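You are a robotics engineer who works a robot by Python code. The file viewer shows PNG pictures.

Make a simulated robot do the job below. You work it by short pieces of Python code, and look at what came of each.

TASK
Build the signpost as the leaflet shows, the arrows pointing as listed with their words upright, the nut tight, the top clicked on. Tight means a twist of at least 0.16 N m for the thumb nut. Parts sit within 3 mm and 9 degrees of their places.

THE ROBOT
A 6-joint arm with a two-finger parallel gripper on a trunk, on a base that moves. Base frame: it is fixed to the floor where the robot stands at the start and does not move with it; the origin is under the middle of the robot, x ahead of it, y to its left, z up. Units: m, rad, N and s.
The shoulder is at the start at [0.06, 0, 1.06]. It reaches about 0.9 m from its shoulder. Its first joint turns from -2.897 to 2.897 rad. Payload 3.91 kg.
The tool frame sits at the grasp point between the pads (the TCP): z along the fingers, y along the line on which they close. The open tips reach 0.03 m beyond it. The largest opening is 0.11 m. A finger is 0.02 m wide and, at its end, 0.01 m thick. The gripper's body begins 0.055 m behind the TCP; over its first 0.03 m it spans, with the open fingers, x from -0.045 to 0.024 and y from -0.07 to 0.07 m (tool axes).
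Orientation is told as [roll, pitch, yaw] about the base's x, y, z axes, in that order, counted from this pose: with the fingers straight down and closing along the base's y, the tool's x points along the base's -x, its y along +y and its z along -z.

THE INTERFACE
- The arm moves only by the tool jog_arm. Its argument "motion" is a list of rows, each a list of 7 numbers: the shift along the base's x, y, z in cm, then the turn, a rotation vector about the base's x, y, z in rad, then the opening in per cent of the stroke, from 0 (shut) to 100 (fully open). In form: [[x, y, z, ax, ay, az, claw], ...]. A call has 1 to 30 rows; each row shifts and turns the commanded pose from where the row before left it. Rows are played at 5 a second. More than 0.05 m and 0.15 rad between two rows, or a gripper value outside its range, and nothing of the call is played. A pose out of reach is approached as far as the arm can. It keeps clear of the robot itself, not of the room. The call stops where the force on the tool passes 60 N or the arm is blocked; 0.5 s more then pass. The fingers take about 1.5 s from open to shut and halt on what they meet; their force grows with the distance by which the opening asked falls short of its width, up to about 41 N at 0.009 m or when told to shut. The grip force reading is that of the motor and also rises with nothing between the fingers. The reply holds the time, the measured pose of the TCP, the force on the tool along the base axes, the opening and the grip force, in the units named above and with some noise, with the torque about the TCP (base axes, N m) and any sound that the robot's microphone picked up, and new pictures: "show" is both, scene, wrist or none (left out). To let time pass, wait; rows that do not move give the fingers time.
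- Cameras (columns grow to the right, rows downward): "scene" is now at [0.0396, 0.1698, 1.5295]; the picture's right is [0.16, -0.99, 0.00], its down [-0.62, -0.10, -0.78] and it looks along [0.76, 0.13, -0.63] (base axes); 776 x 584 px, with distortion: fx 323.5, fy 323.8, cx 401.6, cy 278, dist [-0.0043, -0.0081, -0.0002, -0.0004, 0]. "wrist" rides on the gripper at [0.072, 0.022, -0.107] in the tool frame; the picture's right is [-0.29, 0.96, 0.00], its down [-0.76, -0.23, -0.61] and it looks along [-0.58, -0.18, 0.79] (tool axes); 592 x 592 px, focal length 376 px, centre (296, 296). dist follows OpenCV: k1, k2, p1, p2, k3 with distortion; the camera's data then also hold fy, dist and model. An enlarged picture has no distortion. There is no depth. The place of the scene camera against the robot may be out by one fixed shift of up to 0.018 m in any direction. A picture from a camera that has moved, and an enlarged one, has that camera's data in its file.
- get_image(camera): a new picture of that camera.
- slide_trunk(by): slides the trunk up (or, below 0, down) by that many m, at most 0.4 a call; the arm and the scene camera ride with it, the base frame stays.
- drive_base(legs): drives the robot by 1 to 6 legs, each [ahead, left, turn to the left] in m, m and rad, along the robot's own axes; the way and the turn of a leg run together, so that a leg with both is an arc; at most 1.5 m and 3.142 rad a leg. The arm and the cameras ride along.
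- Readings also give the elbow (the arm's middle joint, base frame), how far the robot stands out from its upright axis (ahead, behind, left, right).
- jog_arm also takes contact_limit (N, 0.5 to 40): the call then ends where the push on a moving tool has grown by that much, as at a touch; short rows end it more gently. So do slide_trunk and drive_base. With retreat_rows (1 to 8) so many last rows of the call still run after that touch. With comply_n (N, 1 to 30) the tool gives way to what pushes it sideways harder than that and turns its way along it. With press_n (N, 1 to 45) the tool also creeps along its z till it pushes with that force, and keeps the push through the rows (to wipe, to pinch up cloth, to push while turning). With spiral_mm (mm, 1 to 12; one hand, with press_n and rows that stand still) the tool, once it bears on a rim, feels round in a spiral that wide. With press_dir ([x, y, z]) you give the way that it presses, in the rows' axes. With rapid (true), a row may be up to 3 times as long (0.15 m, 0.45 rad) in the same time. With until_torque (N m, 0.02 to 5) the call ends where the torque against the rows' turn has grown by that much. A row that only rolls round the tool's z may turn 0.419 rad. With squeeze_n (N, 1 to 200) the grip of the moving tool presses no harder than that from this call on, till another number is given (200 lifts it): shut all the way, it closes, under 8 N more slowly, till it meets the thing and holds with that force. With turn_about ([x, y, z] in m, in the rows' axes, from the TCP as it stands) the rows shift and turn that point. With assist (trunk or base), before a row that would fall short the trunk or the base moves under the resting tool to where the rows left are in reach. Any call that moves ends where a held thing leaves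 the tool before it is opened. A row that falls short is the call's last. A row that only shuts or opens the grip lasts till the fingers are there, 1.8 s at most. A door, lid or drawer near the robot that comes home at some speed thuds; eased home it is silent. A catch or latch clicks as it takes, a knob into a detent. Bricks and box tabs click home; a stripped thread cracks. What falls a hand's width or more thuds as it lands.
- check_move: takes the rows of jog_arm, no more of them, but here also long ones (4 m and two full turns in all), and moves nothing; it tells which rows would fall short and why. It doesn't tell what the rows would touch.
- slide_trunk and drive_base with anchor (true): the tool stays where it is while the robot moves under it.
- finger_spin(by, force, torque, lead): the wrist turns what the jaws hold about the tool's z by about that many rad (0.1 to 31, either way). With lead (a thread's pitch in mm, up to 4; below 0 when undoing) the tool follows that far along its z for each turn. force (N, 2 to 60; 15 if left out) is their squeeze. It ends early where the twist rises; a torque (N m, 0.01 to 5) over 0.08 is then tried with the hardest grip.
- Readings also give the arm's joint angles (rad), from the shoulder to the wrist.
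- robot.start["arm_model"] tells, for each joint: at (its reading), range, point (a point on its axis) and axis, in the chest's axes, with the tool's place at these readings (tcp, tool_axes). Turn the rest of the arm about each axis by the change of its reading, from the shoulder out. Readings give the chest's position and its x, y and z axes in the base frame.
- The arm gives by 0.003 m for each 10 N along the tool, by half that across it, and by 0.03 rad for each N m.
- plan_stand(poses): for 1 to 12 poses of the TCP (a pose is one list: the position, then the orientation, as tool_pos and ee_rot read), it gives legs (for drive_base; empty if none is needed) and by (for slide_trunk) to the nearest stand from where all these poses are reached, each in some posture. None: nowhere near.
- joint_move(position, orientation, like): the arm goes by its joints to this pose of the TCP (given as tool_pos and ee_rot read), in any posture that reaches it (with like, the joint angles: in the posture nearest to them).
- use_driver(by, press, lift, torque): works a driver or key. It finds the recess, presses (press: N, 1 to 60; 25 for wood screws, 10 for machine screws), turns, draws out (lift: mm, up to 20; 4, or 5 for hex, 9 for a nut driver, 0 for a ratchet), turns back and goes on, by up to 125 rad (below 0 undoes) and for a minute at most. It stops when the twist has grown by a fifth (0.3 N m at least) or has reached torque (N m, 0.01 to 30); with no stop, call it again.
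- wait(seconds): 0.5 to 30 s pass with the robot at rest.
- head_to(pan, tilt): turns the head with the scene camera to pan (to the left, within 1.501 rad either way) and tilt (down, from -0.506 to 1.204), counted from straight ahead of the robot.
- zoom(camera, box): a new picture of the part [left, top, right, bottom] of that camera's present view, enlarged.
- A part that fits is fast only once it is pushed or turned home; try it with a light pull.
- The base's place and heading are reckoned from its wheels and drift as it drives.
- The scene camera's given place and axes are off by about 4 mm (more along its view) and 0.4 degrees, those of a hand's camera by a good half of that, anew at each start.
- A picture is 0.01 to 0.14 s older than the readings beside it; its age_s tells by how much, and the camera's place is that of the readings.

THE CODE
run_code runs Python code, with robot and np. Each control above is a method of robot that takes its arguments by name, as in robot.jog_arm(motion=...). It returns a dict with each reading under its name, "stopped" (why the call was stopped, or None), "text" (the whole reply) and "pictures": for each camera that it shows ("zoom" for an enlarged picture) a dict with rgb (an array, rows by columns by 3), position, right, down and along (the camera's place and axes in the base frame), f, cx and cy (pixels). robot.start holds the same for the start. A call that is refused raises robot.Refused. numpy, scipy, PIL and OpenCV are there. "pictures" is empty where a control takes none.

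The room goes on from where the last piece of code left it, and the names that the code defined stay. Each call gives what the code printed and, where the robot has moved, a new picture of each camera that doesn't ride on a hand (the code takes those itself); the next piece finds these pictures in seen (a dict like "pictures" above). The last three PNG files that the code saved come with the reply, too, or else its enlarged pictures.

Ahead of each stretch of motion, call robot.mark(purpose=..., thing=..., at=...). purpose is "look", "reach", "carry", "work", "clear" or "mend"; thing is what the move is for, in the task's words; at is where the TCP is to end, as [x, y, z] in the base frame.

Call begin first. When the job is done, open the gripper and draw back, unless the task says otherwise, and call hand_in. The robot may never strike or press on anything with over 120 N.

Request:
begin()

```text
The code runs in /workdir/runs/start0.
clock: 0.0
tool_pos: [0.3935, -0.0148, 1.029]
ee_rot: [0.0, 0.0, 0.0]
ft_force: [0.3, -0.3, 0.1]
moment: [0.0, 0.03, 0.0]
grip_width: 0.1099
finger_force: 0.1
joint angles: [0.044, 0.225, 0.0, 1.841, 0.0, 1.075, -0.044]
elbow: [0.1142, 0.0004, 1.4211]
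trunk travel left (down, up): [-0.5, 0.09]
robot x, y, heading: [-0.001, -0.0044, -0.001]
stands out: [0.439, 0.296, 0.296, 0.296]
chest position: [-0.0001, 0.0015, 1.0592]
chest axes: [[1.0, 0.0, -0.0003], [0.0, 1.0, -0.0004], [0.0003, 0.0004, 1.0]]
head pan, tilt: [0.164, 0.684]
at 0 s; pictures: scene
```

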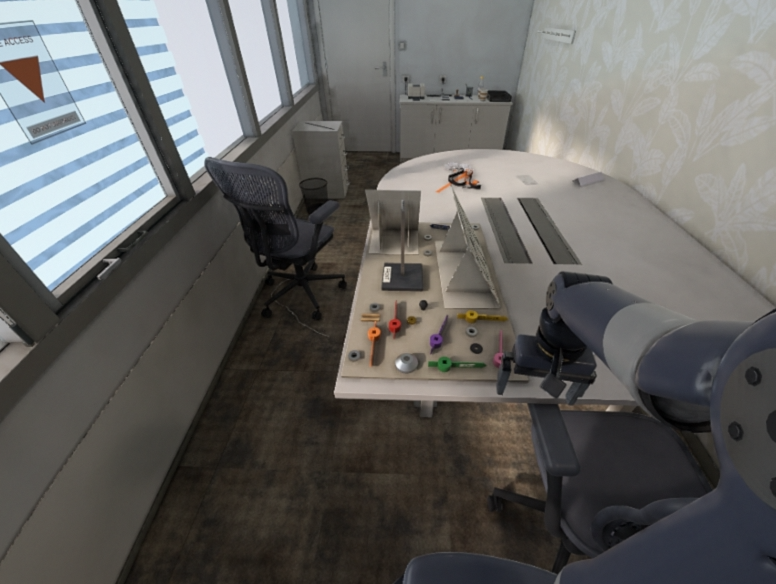

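```python
from PIL import Image
print(robot.start.keys())
print(robot.start['arm_model'])
def save(p,name):
    Image.fromarray(p['rgb']).save(name)
def pinfo(p):
    return {k:v for k,v in p.items() if k!='rgb'}
print(pinfo(robot.start['pictures']['scene']))
r=robot.zoom(camera='scene',box=[330,170,530,390]); z0=r['pictures']['zoom']; save(z0,'z0.png'); print(pinfo(z0), z0['rgb'].shape)
r=robot.zoom(camera='scene',box=[335,285,435,385]); z1=r['pictures']['zoom']; save(z1,'z1.png')
r=robot.zoom(camera='scene',box=[420,285,520,385]); z2=r['pictures']['zoom']; save(z2,'z2.png')
```

```text
dict_keys(['stopped', 'text', 'clock', 'tool_pos', 'ee_rot', 'ft_force', 'moment', 'grip_width', 'finger_force', 'joint angles', 'elbow', 'trunk travel left (down, up)', 'robot x, y, heading', 'stands out', 'chest position', 'chest axes', 'head pan, tilt', 'pictures', 'arm_model'])
{'at': [0.04363, 0.22602, 0.0, 1.84132, 0.0, 1.07442, -0.04363], 'range': [[-2.86234, 2.86234], [-1.46608, 2.05949], [0.0, 0.0], [0.03491, 2.6529], [-2.86234, 2.86234], [-2.00713, 2.00713], [-3.00197, 3.00197]], 'point': [[0.0597, -0.0004, -0.1654], [0.0596, -0.0005, 0.0002], [0.084, -0.0016, 0.1066], [0.1118, -0.0029, 0.3617], [0.192, -0.0064, 0.2841], [0.3927, -0.0151, 0.1753], [0.3927, -0.015, 0.1053]], 'axis': [[0.0003, 0.0004, -1.0], [0.0436, 0.999, 0.0004], [0.0, 0.0, 0.0], [0.0436, 0.999, 0.0004], [0.8786, -0.0381, -0.4761], [0.0436, 0.9991, 0.0004], [0.0002, 0.0004, -1.0]], 'slides': [False, False, False, False, False, False, False], 'tcp': [0.3928, -0.015, -0.0297], 'tool_axes': [[-1.0, -0.0001, -0.0002], [-0.0001, 1.0, 0.0004], [0.0002, 0.0004, -1.0]]}
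{'position': array([0.0396, 0.1698, 1.5295]), 'right': array([ 1.626e-01, -9.867e-01,  4.000e-04]), 'down': array([-0.6233, -0.103 , -0.7752]), 'along': array([ 0.7649,  0.1258, -0.6317]), 'f': 323.5, 'cx': 401.6, 'cy': 278.0, 'fy': 323.8, 'dist': array([-0.0043, -0.0081, -0.0002, -0.0004,  0.    ]), 'model': 'radial', 'age_s': 0.04}
{'position': array([0.0396, 0.1698, 1.5295]), 'right': array([ 1.626e-01, -9.867e-01,  4.000e-04]), 'down': array([-0.6233, -0.103 , -0.7752]), 'along': array([ 0.7649,  0.1258, -0.6317]), 'f': 857.4, 'cx': 312.2, 'cy': 286.4, 'age_s': 0.04} (584, 776, 3)
at 0 s; pictures: z0.png, z1.png, z2.png
```

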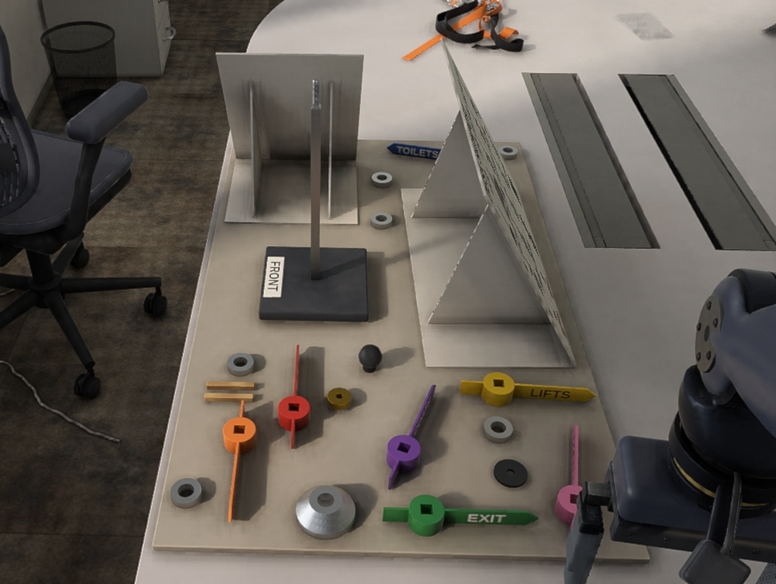

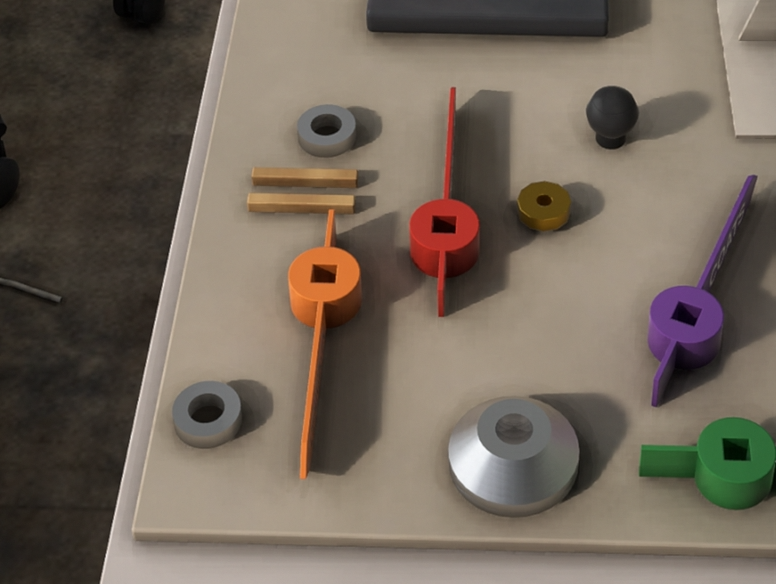

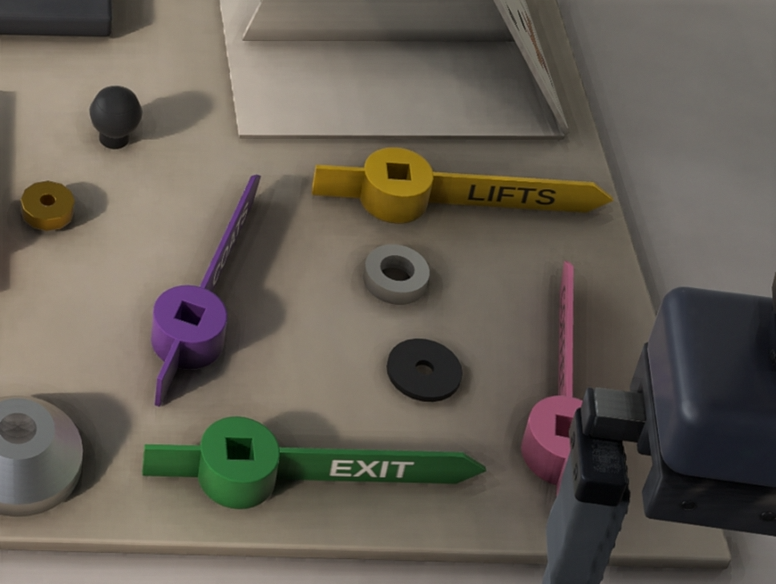

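```python
r=robot.get_image(camera='wrist'); w0=r['pictures']['wrist']; save(w0,'w0.png'); print(pinfo(w0))
r=robot.zoom(camera='scene',box=[355,180,455,300]); z3=r['pictures']['zoom']; save(z3,'z3.png')
r=robot.zoom(camera='scene',box=[420,180,520,310]); z4=r['pictures']['zoom']; save(z4,'z4.png')
```

```text
{'position': array([0.3231, 0.0083, 1.1356]), 'right': array([2.915e-01, 9.566e-01, 7.000e-04]), 'down': array([ 0.7596, -0.232 ,  0.6077]), 'along': array([ 0.5814, -0.1766, -0.7942]), 'f': 376.0, 'cx': 296.0, 'cy': 296.0, 'age_s': 0.032}
at 0 s; pictures: w0.png, z3.png, z4.png
```

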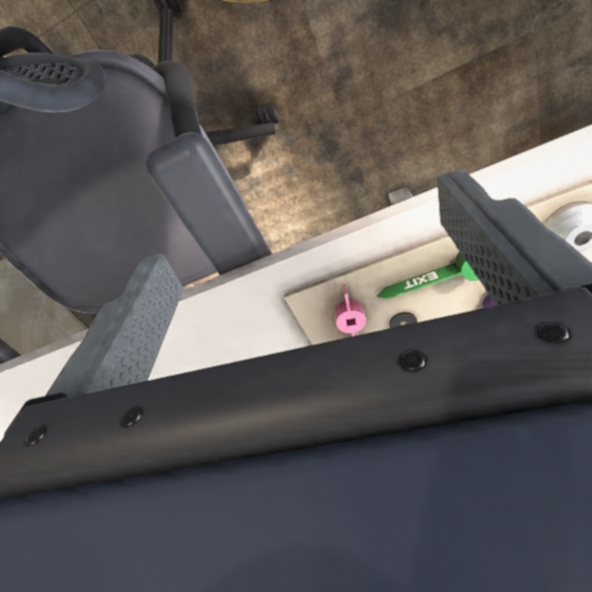

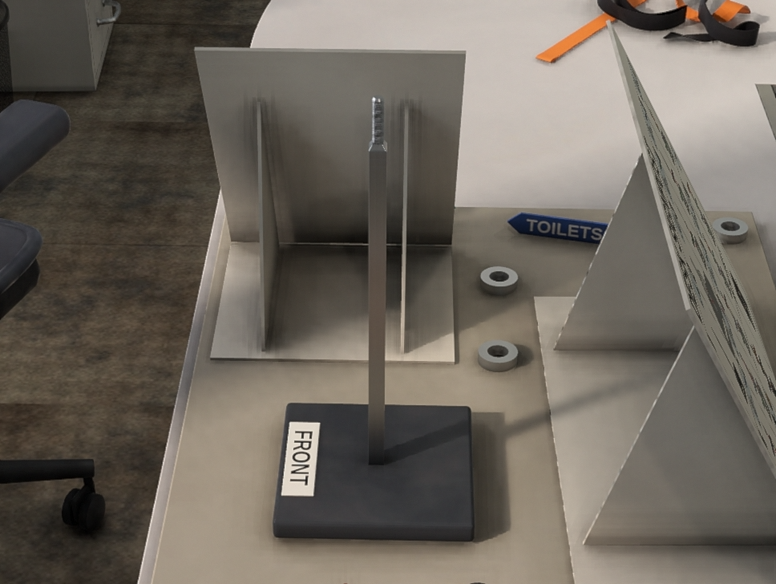

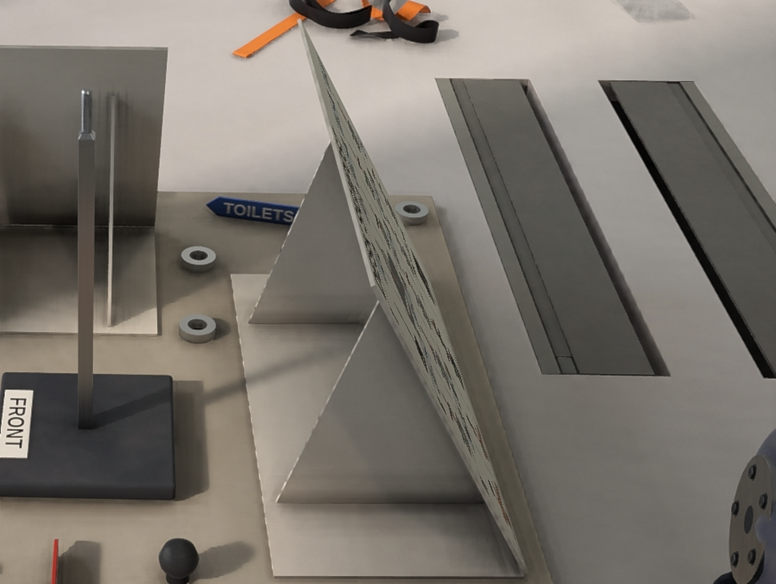

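```python
import cv2
from scipy.spatial.transform import Rotation as Rot
np.set_printoptions(precision=4,suppress=True,linewidth=150)
def ray(p,u,v):
    if 'dist' in p and p['dist'] is not None:
        K=np.array([[p['f'],0,p['cx']],[0,p.get('fy',p['f']),p['cy']],[0,0,1]])
        x,y=cv2.undistortPoints(np.array([[[u,v]]],float),K,np.array(p['dist']))[0,0]
    else:
        x=(u-p['cx'])/p['f']; y=(v-p['cy'])/p['f']
    d=x*np.array(p['right'])+y*np.array(p['down'])+np.array(p['along'])
    return np.array(p['position']),d/np.linalg.norm(d)
def onz(p,u,v,z):
    o,d=ray(p,u,v); return o+d*(z-o[2])/d[2]
def proj(p,X):
    X=np.atleast_2d(X)-np.array(p['position'])
    c=np.c_[X@p['right'],X@p['down'],X@p['along']]
    if 'dist' in p and p['dist'] is not None:
        K=np.array([[p['f'],0,p['cx']],[0,p.get('fy',p['f']),p['cy']],[0,0,1]])
        return cv2.projectPoints(c,np.zeros(3),np.zeros(3),K,np.array(p['dist']))[0][:,0]
    return np.c_[p['f']*c[:,0]/c[:,2]+p['cx'],p['f']*c[:,1]/c[:,2]+p['cy']]
def tri(*obs):
    A=np.zeros((3,3));b=np.zeros(3);rs=[]
    for p,u,v in obs:
        o,d=ray(p,u,v);M=np.eye(3)-np.outer(d,d);A+=M;b+=M@o;rs.append((o,M))
    X=np.linalg.solve(A,b)
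    return X,[round(float(np.linalg.norm(M@(X-o))),4) for o,M in rs]
print(tri((z2,486,468),(w0,378,295)))
print(tri((z2,728,560),(w0,284,296)))
r=robot.zoom(camera='wrist',box=[270,230,490,360]); wz=r['pictures']['zoom']; save(wz,'wz.png')
for z in (0.75,0.77):
    print(z)
    for n,(u,v) in dict(post=(315,277),boardNL=(154,547),boardNR=(650,560),boardFR=(520,143),leafNR=(575,366),leafNL=(425,366),leafFL=(402,189),cardNL=(226,222),cardNR=(358,222),cardFR=(356,160),green=(427,520),sp=(381,220),sp2=(381,180),blue=(420,155)).items():
        print(n,onz(z0,u,v,z))
```

```text
(array([0.617 , 0.0233, 0.7712]), [0.0004, 0.0004])
(array([ 0.6089, -0.0954,  0.7373]), [0.0009, 0.0009])
0.75
post [1.0056 0.3245 0.75  ]
boardNL [0.5298 0.4183 0.75  ]
boardNR [ 0.5984 -0.0926  0.75  ]
boardFR [1.4505 0.0205 0.75  ]
leafNR [ 0.8782 -0.0365  0.75  ]
leafNL [0.8466 0.1548 0.75  ]
leafFL [1.2624 0.2188 0.75  ]
cardNL [1.1206 0.4861 0.75  ]
cardNR [1.1548 0.2797 0.75  ]
cardFR [1.3429 0.3063 0.75  ]
green [0.6101 0.138  0.75  ]
sp [1.1663 0.2443 0.75  ]
sp2 [1.2847 0.2563 0.75  ]
blue [1.3785 0.1964 0.75  ]
0.77
post [0.9808 0.3206 0.77  ]
boardNL [0.5172 0.412  0.77  ]
boardNR [ 0.5841 -0.0858  0.77  ]
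boardFR [1.4143 0.0244 0.77  ]
leafNR [ 0.8567 -0.0312  0.77  ]
leafNL [0.8259 0.1551 0.77  ]
leafFL [1.231  0.2175 0.77  ]
cardNL [1.0929 0.478  0.77  ]
cardNR [1.1262 0.2769 0.77  ]
cardFR [1.3095 0.3028 0.77  ]
green [0.5955 0.1388 0.77  ]
sp [1.1374 0.2423 0.77  ]
sp2 [1.2527 0.2541 0.77  ]
blue [1.3441 0.1958 0.77  ]
at 0 s; pictures: wz.png
```

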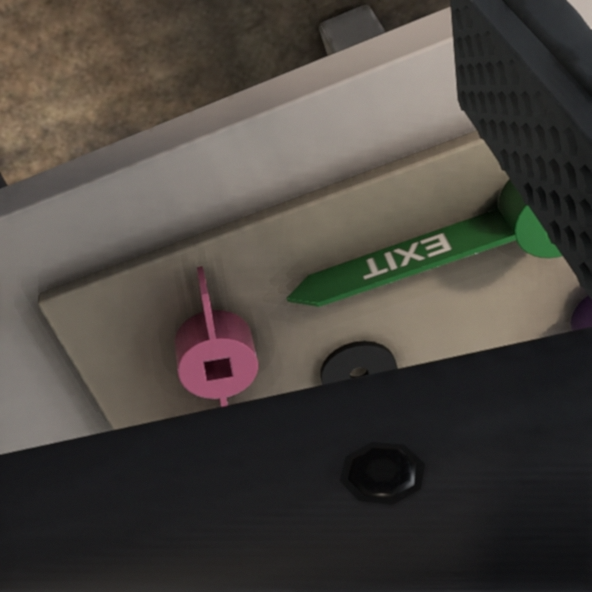

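```python
s0=robot.start['pictures']['scene']
for n,(u,v,z) in dict(wall1=(132,583,0),wall2=(215,365,0),wall3=(262,270,0),ch_w1=(267,314,0),ch_w2=(317,315,0),ch_w3=(343,285,0),ch_w4=(313,266,0),chc=(300,283,0.1),tabNL=(335,392,0.74),tabL2=(380,185,0.74),tabNR=(620,400,0.74),rch1=(497,502,0),rarm=(565,470,0.68),rarm2=(535,405,0.68),larm=(312,220,0.68),larm2=(335,203,0.68),leg=(427,415,0),bin=(315,210,0),rwall=(776,310,0.74),rwall2=(650,205,0.74)).items():
    print(n,onz(s0,u,v,z))
r=robot.zoom(camera='scene',box=[150,120,420,420]); save(r['pictures']['zoom'],'a.png')
r=robot.zoom(camera='scene',box=[400,330,776,584]); save(r['pictures']['zoom'],'b.png')
```

```text
wall1 [0.0617 1.1335 0.    ]
wall2 [0.9544 1.386  0.    ]
wall3 [1.8121 1.5536 0.    ]
ch_w1 [1.3767 1.2882 0.    ]
ch_w2 [1.422  0.9598 0.    ]
ch_w3 [1.7423 0.8827 0.    ]
ch_w4 [1.9251 1.1839 0.    ]
chc [1.6031 1.1337 0.1   ]
tabNL [0.486  0.4252 0.74  ]
tabL2 [1.8406 0.5969 0.74  ]
tabNR [ 0.5847 -0.3283  0.74  ]
rch1 [ 0.5352 -0.142   0.    ]
rarm [ 0.4088 -0.1699  0.68  ]
rarm2 [ 0.5721 -0.1231  0.68  ]
larm [1.4726 0.8894 0.68  ]
larm2 [1.6849 0.8326 0.68  ]
leg [0.8578 0.177  0.    ]
bin [2.8192 1.5122 0.    ]
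rwall [ 1.0343 -1.0029  0.74  ]
rwall2 [ 1.8282 -0.8941  0.74  ]
at 0 s; pictures: a.png, b.png
```

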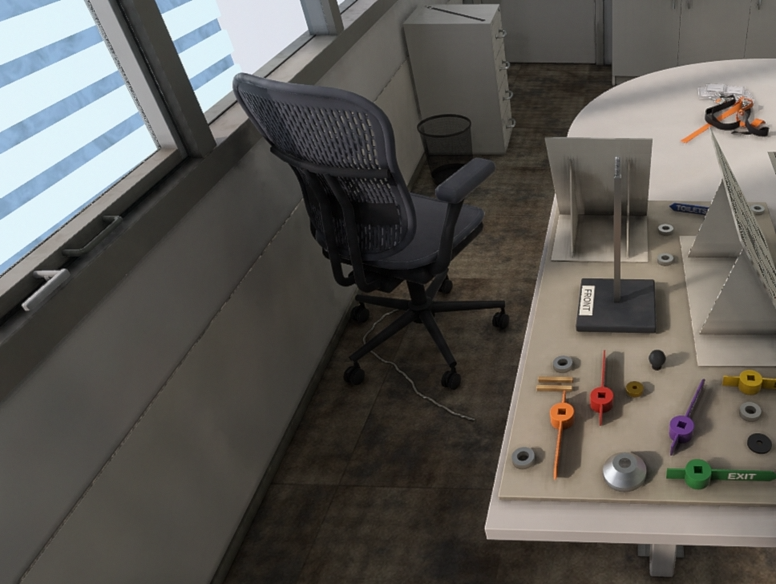

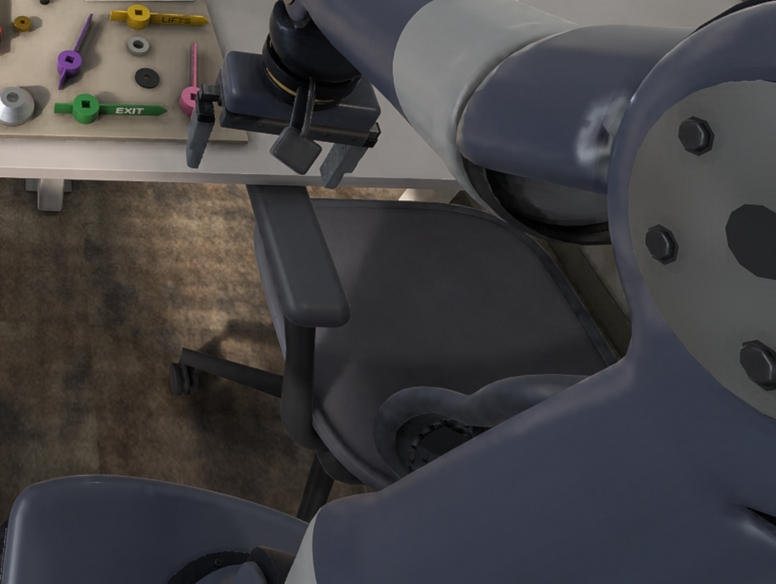

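```python
for z in (0.95,1.0,1.02,1.05):
    a=onz(z4,374,287,z);b=onz(z4,300,20,z);print(z,a,b,np.linalg.norm(a-b))
for z in (0.9,0.92,0.95,1.0):
    a=onz(z3,195,47,z);b=onz(z3,465,52,z);print('card',z,a,b,np.linalg.norm(a-b))
for z in (1.0,1.03,1.06):
    print('posttop',onz(z3,377,97,z))
print('postfoot',onz(z3,377,462,0.77))
R0=np.diag([-1.,1,-1])
def Rof(e): return Rot.from_euler('xyz',e).as_matrix()@R0
def eof(R): return Rot.from_matrix(R@R0.T).as_euler('xyz')
CAMP=np.array([0.072,0.022,-0.107])
S={'r':robot.start}
def upd(r):
    if 'tool_pos' in r: S['r']=r
    return r
def cur():
    r=S['r']; return np.array(r['tool_pos'],float),Rof(r['ee_rot'])
p,R=cur()
CAMR=R.T@np.c_[w0['right'],w0['down'],w0['along']]; CAMP=R.T@(w0['position']-p); print(CAMR,CAMP)
def wcam(p,R):
    M=R@CAMR
    return dict(position=p+R@CAMP,right=M[:,0],down=M[:,1],along=M[:,2],f=376.,cx=296.,cy=296.)
def brief(r):
    print({k:r.get(k) for k in ('stopped','clock','tool_pos','ee_rot','ft_force','moment','grip_width','finger_force','joint angles','robot x, y, heading','chest position')})
def line_rows(p0,R0_,p1,R1,g0,g1,step=0.04,astep=0.12,nmin=1,ease=True):
    rv=Rot.from_matrix(R1@R0_.T).as_rotvec(); d=p1-p0
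    n=max(nmin,int(np.ceil(max(np.linalg.norm(d)/step,np.linalg.norm(rv)/astep))))
    w=np.ones(n)
    if ease and n>=2: w=np.r_[0.5,np.ones(n-1),0.5]
    w=w/w.sum(); c=np.cumsum(w)
    return [[*(d*100*wi),*(rv*wi),g0+(g1-g0)*ci] for wi,ci in zip(w,c)]
Rv=Rot.from_euler('z',0.80).as_matrix()@Rot.from_euler('y',-0.80).as_matrix()@R0
pv=np.array([0.76,-0.25,1.06])
c=wcam(pv,Rv); print(c['position'])
print(proj(c,[[0.878,-0.0365,0.75],[1.293,0.028,0.75],[0.865,0.05,1.02],[1.28,0.11,1.02]]))
rows=line_rows(p,R,pv,Rv,100,100)
print(robot.check_move(motion=rows)['text'])
```

```text
0.95 [0.9493 0.1036 0.95  ] [1.4188 0.1789 0.95  ] 0.4754413918212556
1.0 [0.8708 0.1093 1.    ] [1.2998 0.1782 1.    ] 0.4344197014138997
1.02 [0.8394 0.1116 1.02  ] [1.2522 0.1778 1.02  ] 0.41801102525095735
1.05 [0.7923 0.115  1.05  ] [1.1808 0.1774 1.05  ] 0.3933980110065437
card 0.9 [1.413  0.5659 0.9   ] [1.4438 0.311  0.9   ] 0.2567718367294226
card 0.92 [1.3694 0.5533 0.92  ] [1.3992 0.3065 0.92  ] 0.2486138752765418
card 0.95 [1.3039 0.5344 0.95  ] [1.3323 0.2997 0.95  ] 0.23637693309722071
card 1.0 [1.1948 0.503  1.    ] [1.2207 0.2885 1.    ] 0.21598202946501877
posttop [1.1298 0.3448 1.    ]
posttop [1.068  0.3349 1.03  ]
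posttop [1.0062 0.325  1.06  ]
postfoot [0.9774 0.3195 0.77  ]
[[-0.2915 -0.7596 -0.5814]
 [ 0.9566 -0.232  -0.1766]
 [-0.0007 -0.6077  0.7942]] [ 0.0704  0.0231 -0.1066]
[ 0.656  -0.3239  1.0838]
[[336.8503   7.7199]
 [231.093  192.7672]
 [464.8169 249.2688]
 [295.3937 316.518 ]]
would fall short: row 12 (row 12: joint 3 at its end (1 is at the shoulder); short by 0.01 m and 0.017 rad; no clear posture reaches the last pose from here; it does with the base 0.1 m ahead and 0.0 to the left; it does with the tool turned by [-0.262, -0.262, -0.384] rad about the base axes; with assist the robot looks for a place from which the rows are in reach)
at 0 s; pictures: scene
```

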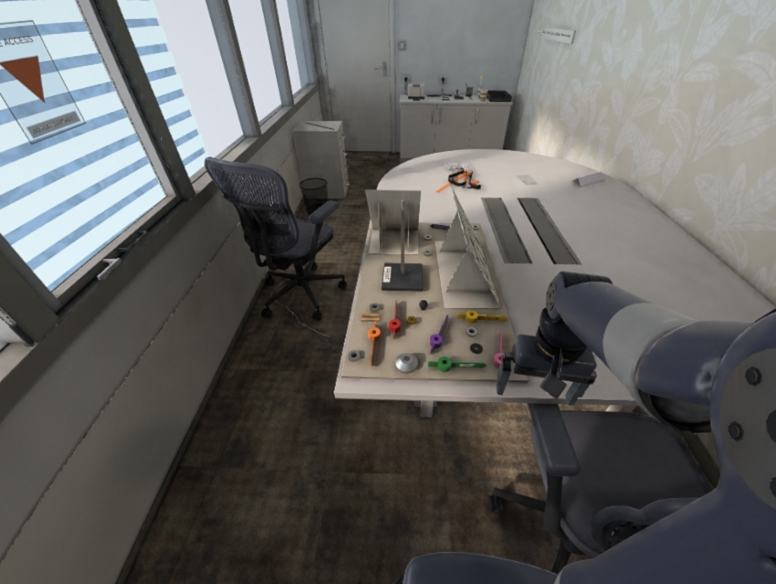

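```python
LC=np.array([[0.878,-0.0365,0.75],[1.293,0.028,0.75],[0.8394,0.1116,1.02],[1.252,0.178,1.02]])
for pv,yaw,pit in [([0.75,-0.22,1.06],0.8,-1.0),([0.74,-0.26,1.06],0.85,-1.0),([0.72,-0.30,1.06],0.9,-1.0),([0.75,-0.26,1.06],0.75,-1.05)]:
    pv=np.array(pv);Rv=Rot.from_euler('z',yaw).as_matrix()@Rot.from_euler('y',pit).as_matrix()@R0
    c=wcam(pv,Rv); print(c['position'],proj(c,LC).round().tolist())
    rows=line_rows(p,R,pv,Rv,100,100)
    print(robot.check_move(motion=rows)['text'])
```

```text
[ 0.6444 -0.2955  1.0584] [[286.0, -97.0], [189.0, 128.0], [483.0, 187.0], [300.0, 252.0]]
every row is in reach
[ 0.6383 -0.3407  1.0584] [[301.0, -64.0], [191.0, 133.0], [474.0, 193.0], [297.0, 254.0]]
every row is in reach
[ 0.6225 -0.3857  1.0584] [[304.0, -27.0], [189.0, 141.0], [455.0, 202.0], [289.0, 257.0]]
would fall short: row 12 (row 12: joint 3 at its end (1 is at the shoulder); short by 0.011 m and 0.035 rad; no clear posture reaches the last pose from here; it does with the base 0.1 m ahead and 0.0 to the left; it does with the tool turned by [-0.175, -0.227, -0.436] rad about the base axes; with assist the robot looks for a place from which the rows are in reach)
[ 0.641 -0.33   1.052] [[329.0, -121.0], [218.0, 106.0], [518.0, 164.0], [327.0, 229.0]]
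every row is in reach
at 0 s; pictures: scene
```

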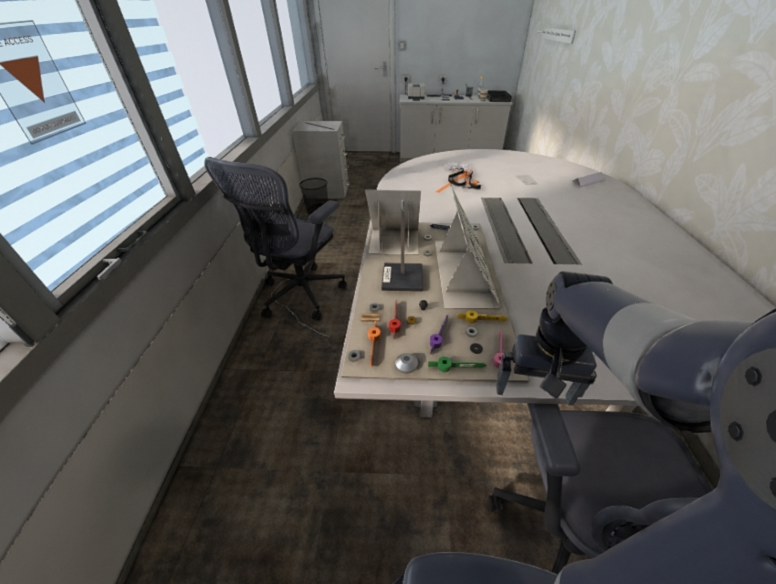

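```python
pv=np.array([0.73,-0.26,1.03]);Rv=Rot.from_euler('z',0.8).as_matrix()@Rot.from_euler('y',-0.89).as_matrix()@R0
c=wcam(pv,Rv); print(c['position'],proj(c,LC).round().tolist())
rows=line_rows(p,R,pv,Rv,100,100)
t=robot.check_move(motion=rows)['text'];print(t)
if 'every row' in t:
    robot.mark(purpose='look',thing='leaflet',at=pv.tolist())
    r=upd(robot.jog_arm(motion=rows,show='wrist'));brief(r)
    w1=robot.get_image(camera='wrist')['pictures']['wrist'];save(w1,'w1.png')
    w1z=robot.zoom(camera='wrist',box=[170,0,490,320])['pictures']['zoom'];save(w1z,'w1z.png')
```

```text
[ 0.6248 -0.3351  1.0424] [[325.0, 20.0], [223.0, 185.0], [496.0, 248.0], [321.0, 298.0]]
every row is in reach
{'stopped': None, 'clock': 3.6, 'tool_pos': [0.728, -0.2591, 1.0318], 'ee_rot': [0.0, -0.89, 0.804], 'ft_force': [0.1, 0.2, 0.0], 'moment': [-0.02, 0.02, 0.0], 'grip_width': 0.1099, 'finger_force': 0.1, 'joint angles': [0.59, 1.251, 0.0, 0.356, 0.887, 1.408, -1.489], 'robot x, y, heading': [-0.001, -0.0044, -0.001], 'chest position': [0.0014, -0.0006, 1.0593]}
at 4 s; pictures: scene, w1.png, w1z.png
```

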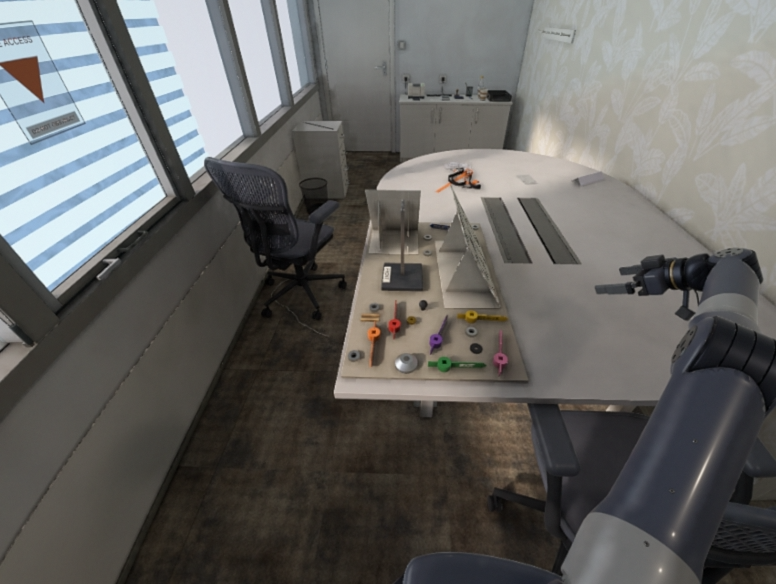

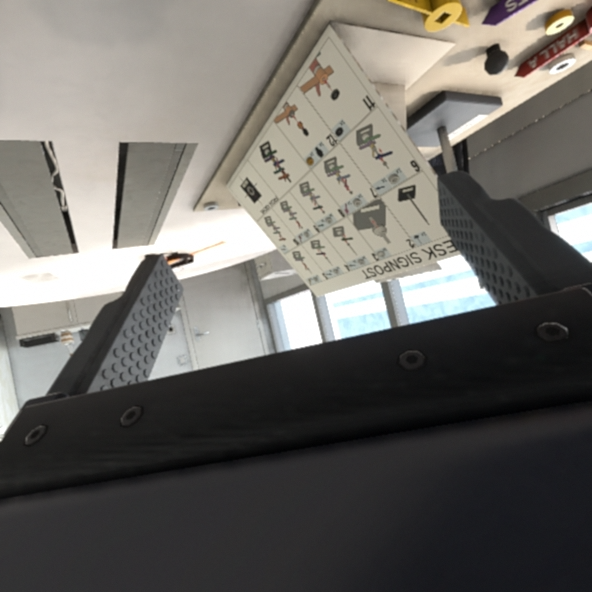

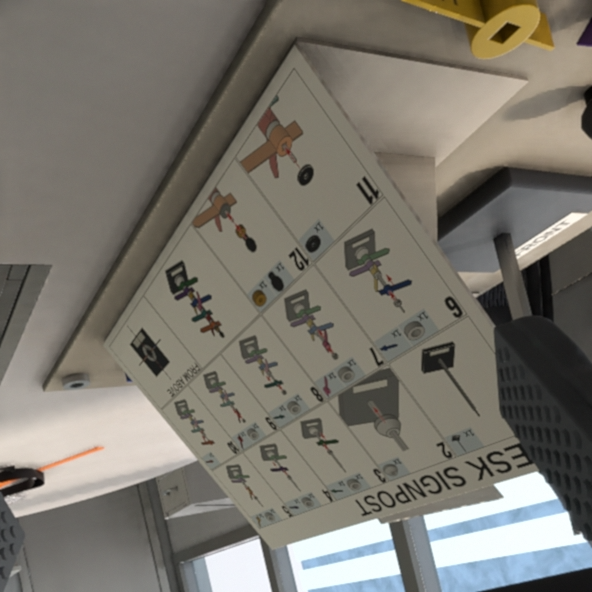

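```python
def tiles(camera,box,size=98,ov=10):
    out=[]
    l,t,r_,b=box
    nx=int(np.ceil((r_-l-ov)/(size-ov)));ny=int(np.ceil((b-t-ov)/(size-ov)))
    for y in np.linspace(t,b-size,max(ny,1)):
        for x in np.linspace(l,r_-size,max(nx,1)):
            out.append(robot.zoom(camera=camera,box=[int(x),int(y),int(x)+size,int(y)+size])['pictures']['zoom'])
    return out
def rectify(ts,O,U,V,W,H):
    # plane point = O + U*u/W + V*v/H
    uu,vv=np.meshgrid(np.arange(W),np.arange(H))
    X=(O+uu[...,None]*U/W+vv[...,None]*V/H).reshape(-1,3)
    acc=np.zeros((H,W,3));ws=np.zeros((H,W,1))
    for t in ts:
        q=proj(t,X).reshape(H,W,2).astype(np.float32)
        h,w=t['rgb'].shape[:2]
        im=cv2.remap(t['rgb'],q[...,0],q[...,1],cv2.INTER_CUBIC)
        wt=np.clip(np.minimum(np.minimum(q[...,0],w-1-q[...,0]),np.minimum(q[...,1],h-1-q[...,1])),0,40)[...,None]
        acc+=im*wt;ws+=wt
    return (acc/np.maximum(ws,1e-6)).astype(np.uint8)
T1=tiles('wrist',[220,15,500,305])
print(len(T1),pinfo(T1[0]))
A,e=tri((z4,523,575),(w1z,297,41));print(A,e)
Cc,e=tri((z4,300,20),(w1z,272,549));print(Cc,e)
B=onz(w1z,105,344,A[2]);print(B)
U=B-A;V=B-Cc;O=A-V
LF=(O,U,V)
im=rectify(T1,O-0.02*U-0.02*V,U*1.04,V*1.04,2100,1400)
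im=np.clip(im.astype(float)*1.6,0,255).astype(np.uint8)
Image.fromarray(im).save('leaf.png')
```

```text
16 {'position': array([ 0.6255, -0.3372,  1.043 ]), 'right': array([-0.5611,  0.7967,  0.2245]), 'down': array([ 0.169 , -0.1553,  0.9733]), 'along': array([ 0.8103,  0.584 , -0.0475]), 'f': 2271.1, 'cx': 459.1, 'cy': 1697.5, 'age_s': 0.038}
[ 0.8754 -0.0339  0.7528] [0.0006, 0.0006]
[1.2638 0.1777 1.0156] [0.0005, 0.0005]
[1.2965 0.0376 0.7528]
at 4 s; pictures: none, as the robot has not moved
```

View /workdir/runs/start0/leaf.png

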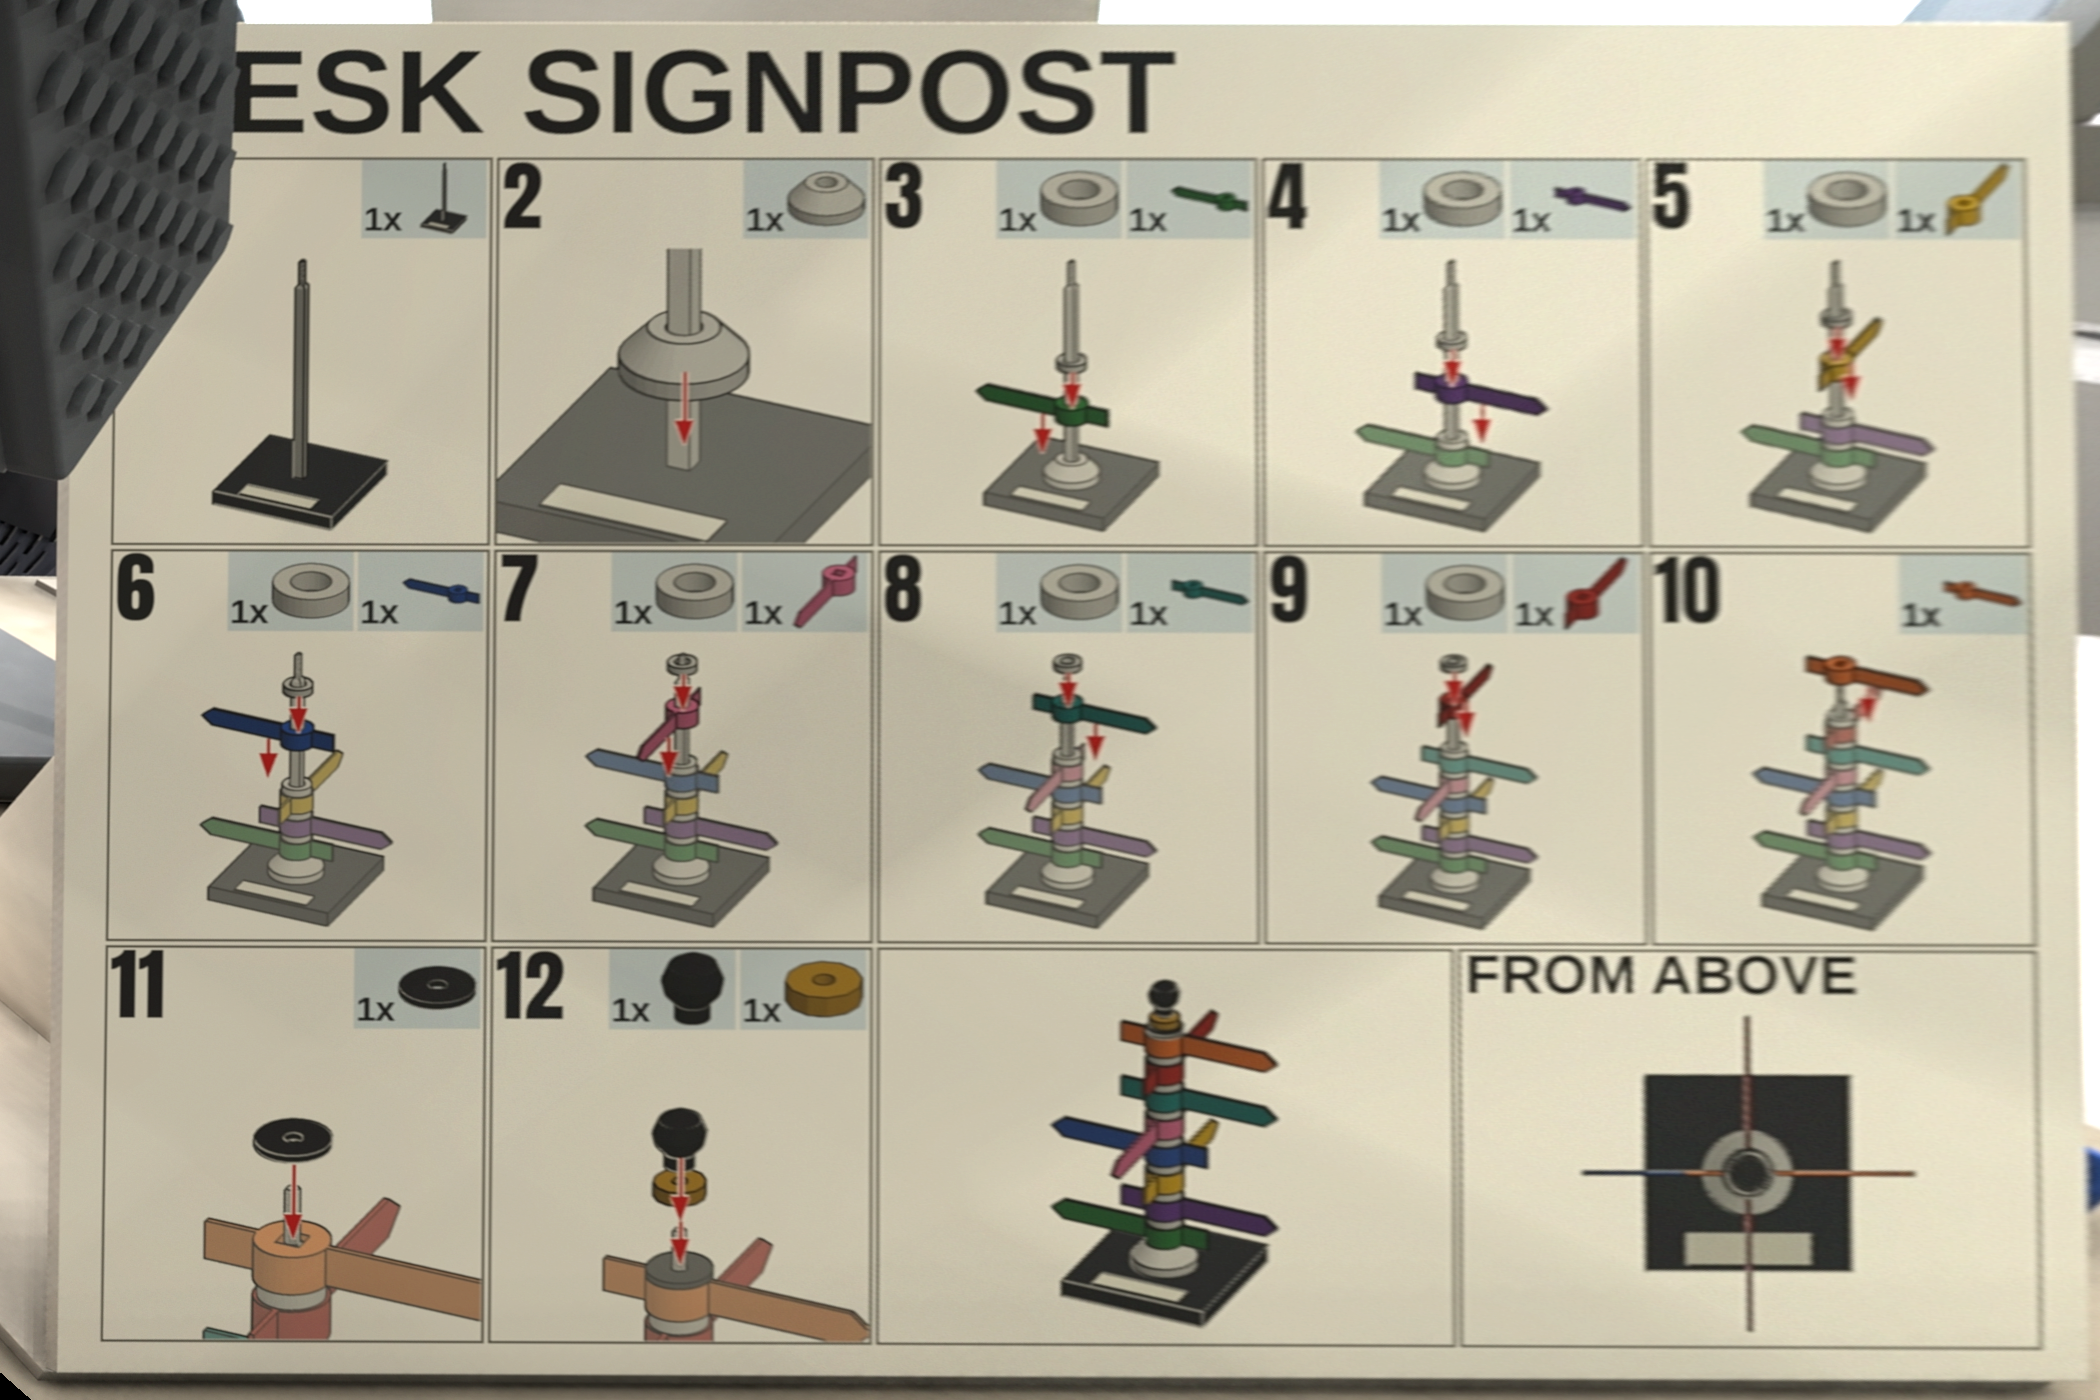

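```python
def Z(cam,box,name=None):
    p=robot.zoom(camera=cam,box=[int(b) for b in box])['pictures']['zoom']
    if name: save(p,name)
    return p
wa=Z('wrist',[452,0,592,140],'wa.png')
wb=Z('wrist',[372,0,512,140],'wb.png')
wc=Z('wrist',[180,165,280,265],'wc.png')
TS0=tiles('scene',[335,185,535,390],size=90,ov=20)
print(len(TS0),pinfo(TS0[0]))
```

```text
9 {'position': array([0.0409, 0.1685, 1.5296]), 'right': array([ 0.1626, -0.9867, -0.0006]), 'down': array([-0.6239, -0.1023, -0.7748]), 'along': array([ 0.7644,  0.1264, -0.6323]), 'f': 2099.8, 'cx': 528.2, 'cy': 603.1, 'age_s': 0.046}
at 4 s; pictures: wa.png, wb.png, wc.png
```

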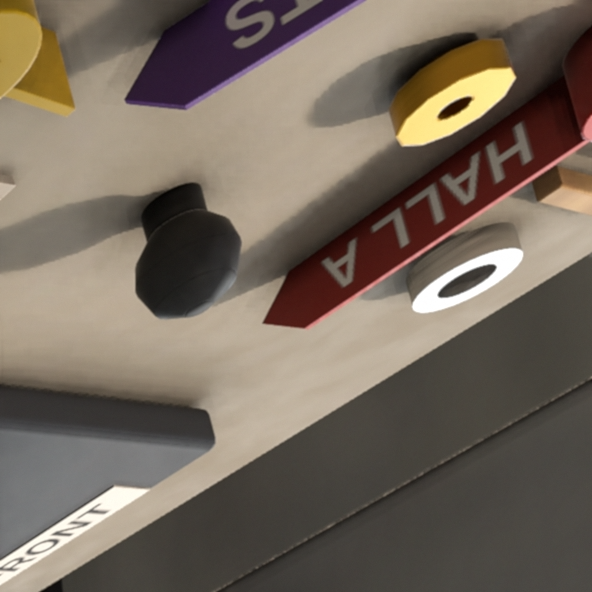

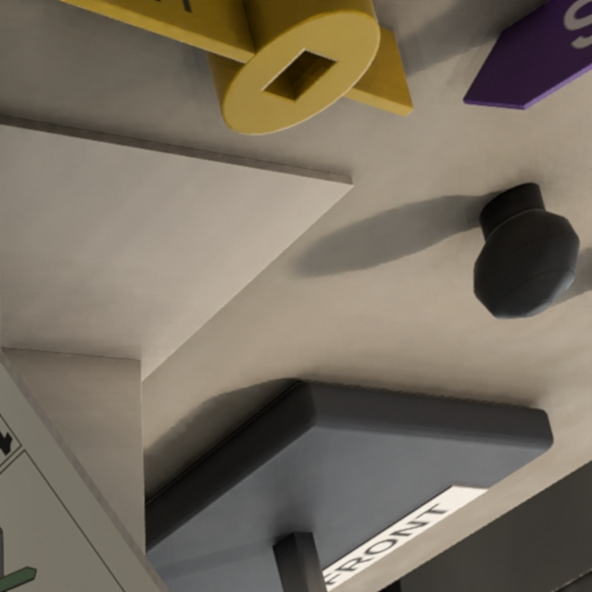

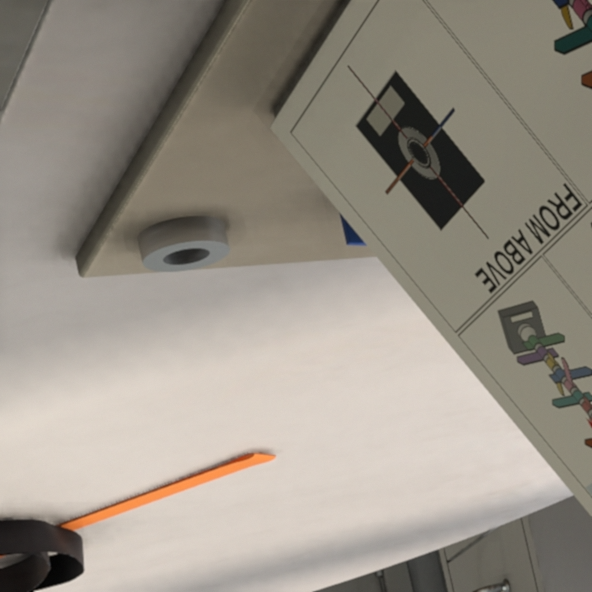

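```python
def topview(ts,x0,x1,y0,y1,z,res=0.0005):
    W=int((y1-y0)/res);H=int((x1-x0)/res)
    return rectify(ts,np.array([x1,y1,z]),np.array([0,-(y1-y0),0]),np.array([-(x1-x0),0,0]),W,H)
print('yellow hole',tri((z2,398,171),(wb,301,75)))
print('nut hole',tri((z1,544,200),(wa,455,108)))
print('spacer',tri((z1,326,124),(wa,467,281)))
print('knob',tri((z1,612,112),(wa,189,263)))
print('red tip',tri((z1,453,92),(wa,264,322)))
print('purple tip',tri((z1,752,180),(wa,126,100)))
print('far spacer',tri((z4,412,208),(wc,186,256)))
print('post foot',tri((z3,377,462),(wb,296,540)))
print('cable',[onz(s0,u,v,0) for u,v in [(284,305),(300,322),(330,336)]])
im=topview(TS0,0.5,0.92,-0.12,0.47,0.775)
Image.fromarray(im).save('top.png')
```

```text
yellow hole (array([0.81  , 0.0644, 0.7722]), [0.0008, 0.0008])
nut hole (array([0.7645, 0.2556, 0.7634]), [0.0008, 0.0008])
spacer (array([0.8061, 0.3894, 0.7606]), [0.0004, 0.0004])
knob (array([0.8317, 0.2255, 0.7716]), [0.0004, 0.0004])
red tip (array([0.8475, 0.3217, 0.76  ]), [0.0018, 0.0018])
purple tip (array([0.8048, 0.1424, 0.7592]), [0.002, 0.002])
far spacer (array([1.402 , 0.0444, 0.7618]), [0.0003, 0.0003])
post foot (array([0.977 , 0.3193, 0.772 ]), [0.0013, 0.0013])
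cable [array([1.4751, 1.2151, 0.    ]), array([1.3447, 1.0448, 0.    ]), array([1.2645, 0.8163, 0.    ])]
at 4 s; pictures: top.png
```

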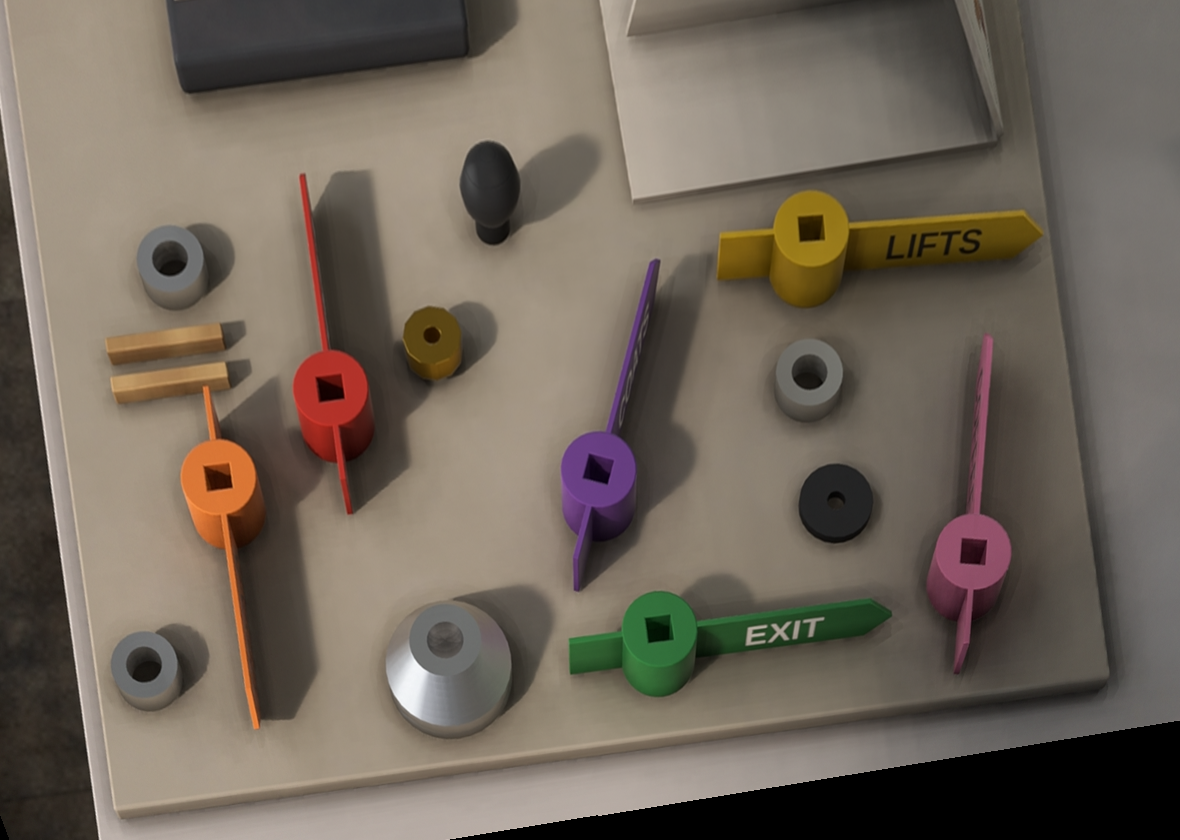

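```python
hz=Z('scene',[585,225,776,345],'hz.png')
p,R=cur()
im=hz['rgb'].copy()
for q in [(0,0,0),(0.0704,0.0231,-0.1066),(0,0,-0.205),(0,0.055,0.03),(0,-0.055,0.03),(0.024,0.07,-0.055),(-0.045,0.07,-0.055),(-0.045,-0.07,-0.055)]:
    u,v=proj(hz,p+R@np.array(q))[0]; cv2.circle(im,(int(u),int(v)),3,(255,0,0),-1)
Image.fromarray(im).save('hz.png')
pz=Z('scene',[385,195,425,235],'pz.png')
for u,v in [(130,583),(175,465),(215,365),(245,300),(262,270)]: pass
fl=Z('scene',[100,260,380,584],'fl.png')
```

```text
at 4 s; pictures: hz.png, pz.png, fl.png
```

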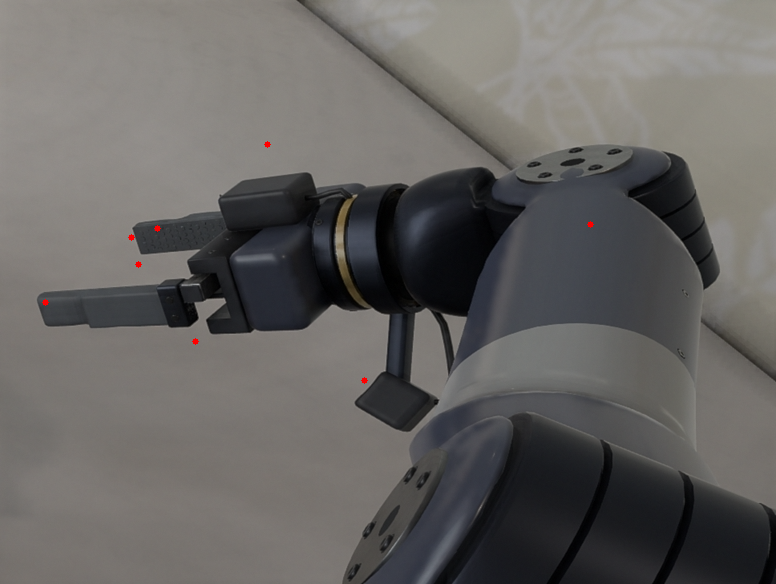

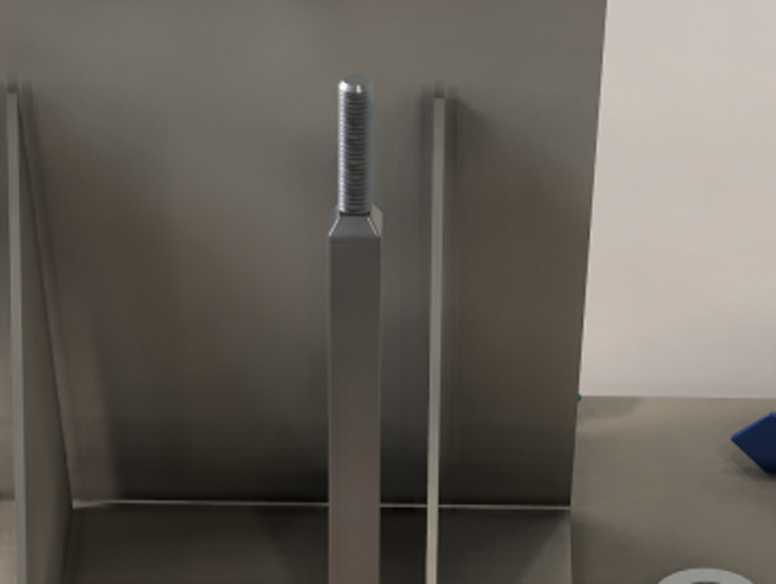

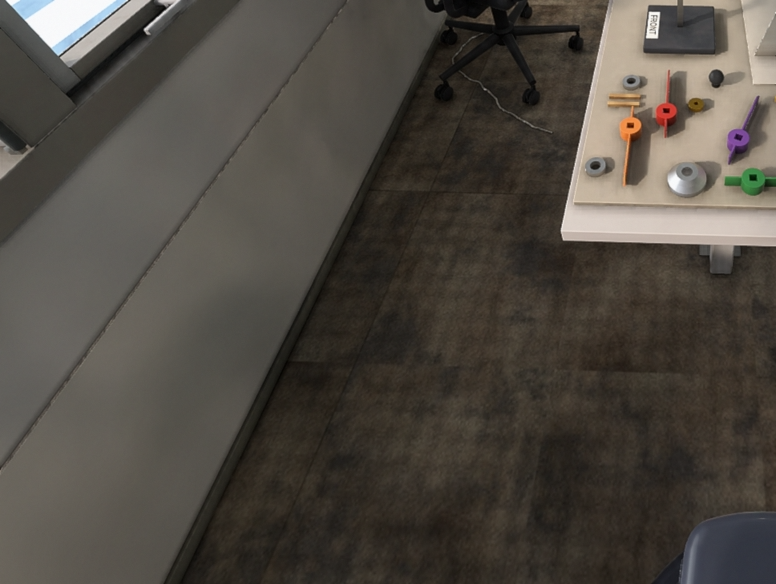

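```python
for u,v in [(181,583),(288,362),(370,190),(445,28)]: print('wall',onz(fl,u,v,0))
for u,v in [(562,232),(602,5)]: print('table',onz(fl,u,v,0.738))
for u,v in [(575,203),(613,3)]: print('board',onz(fl,u,v,0.75))
print('cable',onz(fl,551,131,0),onz(fl,500,104,0),'wheels',onz(fl,531,100,0),onz(fl,444,97,0),onz(fl,576,47,0))
print('teal tip',onz(pz,580,398,0.762))
def onvert(p,u,v,xy):
    o,d=ray(p,u,v); t=((np.array(xy)-o[:2])@d[:2])/(d[:2]@d[:2]); return o+t*d
for u,v in [(354,82),(354,209),(329,236),(381,236),(338,150),(371,150)]: print('post',onvert(pz,u,v,[0.977,0.3193]))
a=np.array
print(robot.plan_stand(poses=[[1.40,0.044,0.76,*eof(Rot.from_euler('z',-1.1).as_matrix()@Rot.from_euler('y',-0.87).as_matrix()@R0)]])['text'])
```

```text
wall [0.0504 1.1567 0.    ]
wall [0.4413 1.2257 0.    ]
wall [0.9385 1.3177 0.    ]
wall [1.7484 1.4773 0.    ]
table [0.4835 0.4252 0.738 ]
table [1.0655 0.5214 0.738 ]
board [0.5291 0.4172 0.75  ]
board [1.0617 0.4928 0.75  ]
cable [1.2672 0.829  0.    ] [1.3613 1.0597 0.    ] wheels [1.3995 0.9535 0.    ] [1.3612 1.2823 0.    ] [1.719 0.879 0.   ]
teal tip [1.3924 0.3096 0.762 ]
post [0.9769 0.32   1.0737]
post [0.9769 0.3199 1.0422]
post [0.9759 0.3256 1.0354]
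post [0.9779 0.3138 1.0354]
post [0.9763 0.3235 1.057 ]
post [0.9775 0.3161 1.057 ]
legs: [[0.975, 0.6, 0.0]]
by: 0.0
at 4 s; pictures: scene
```

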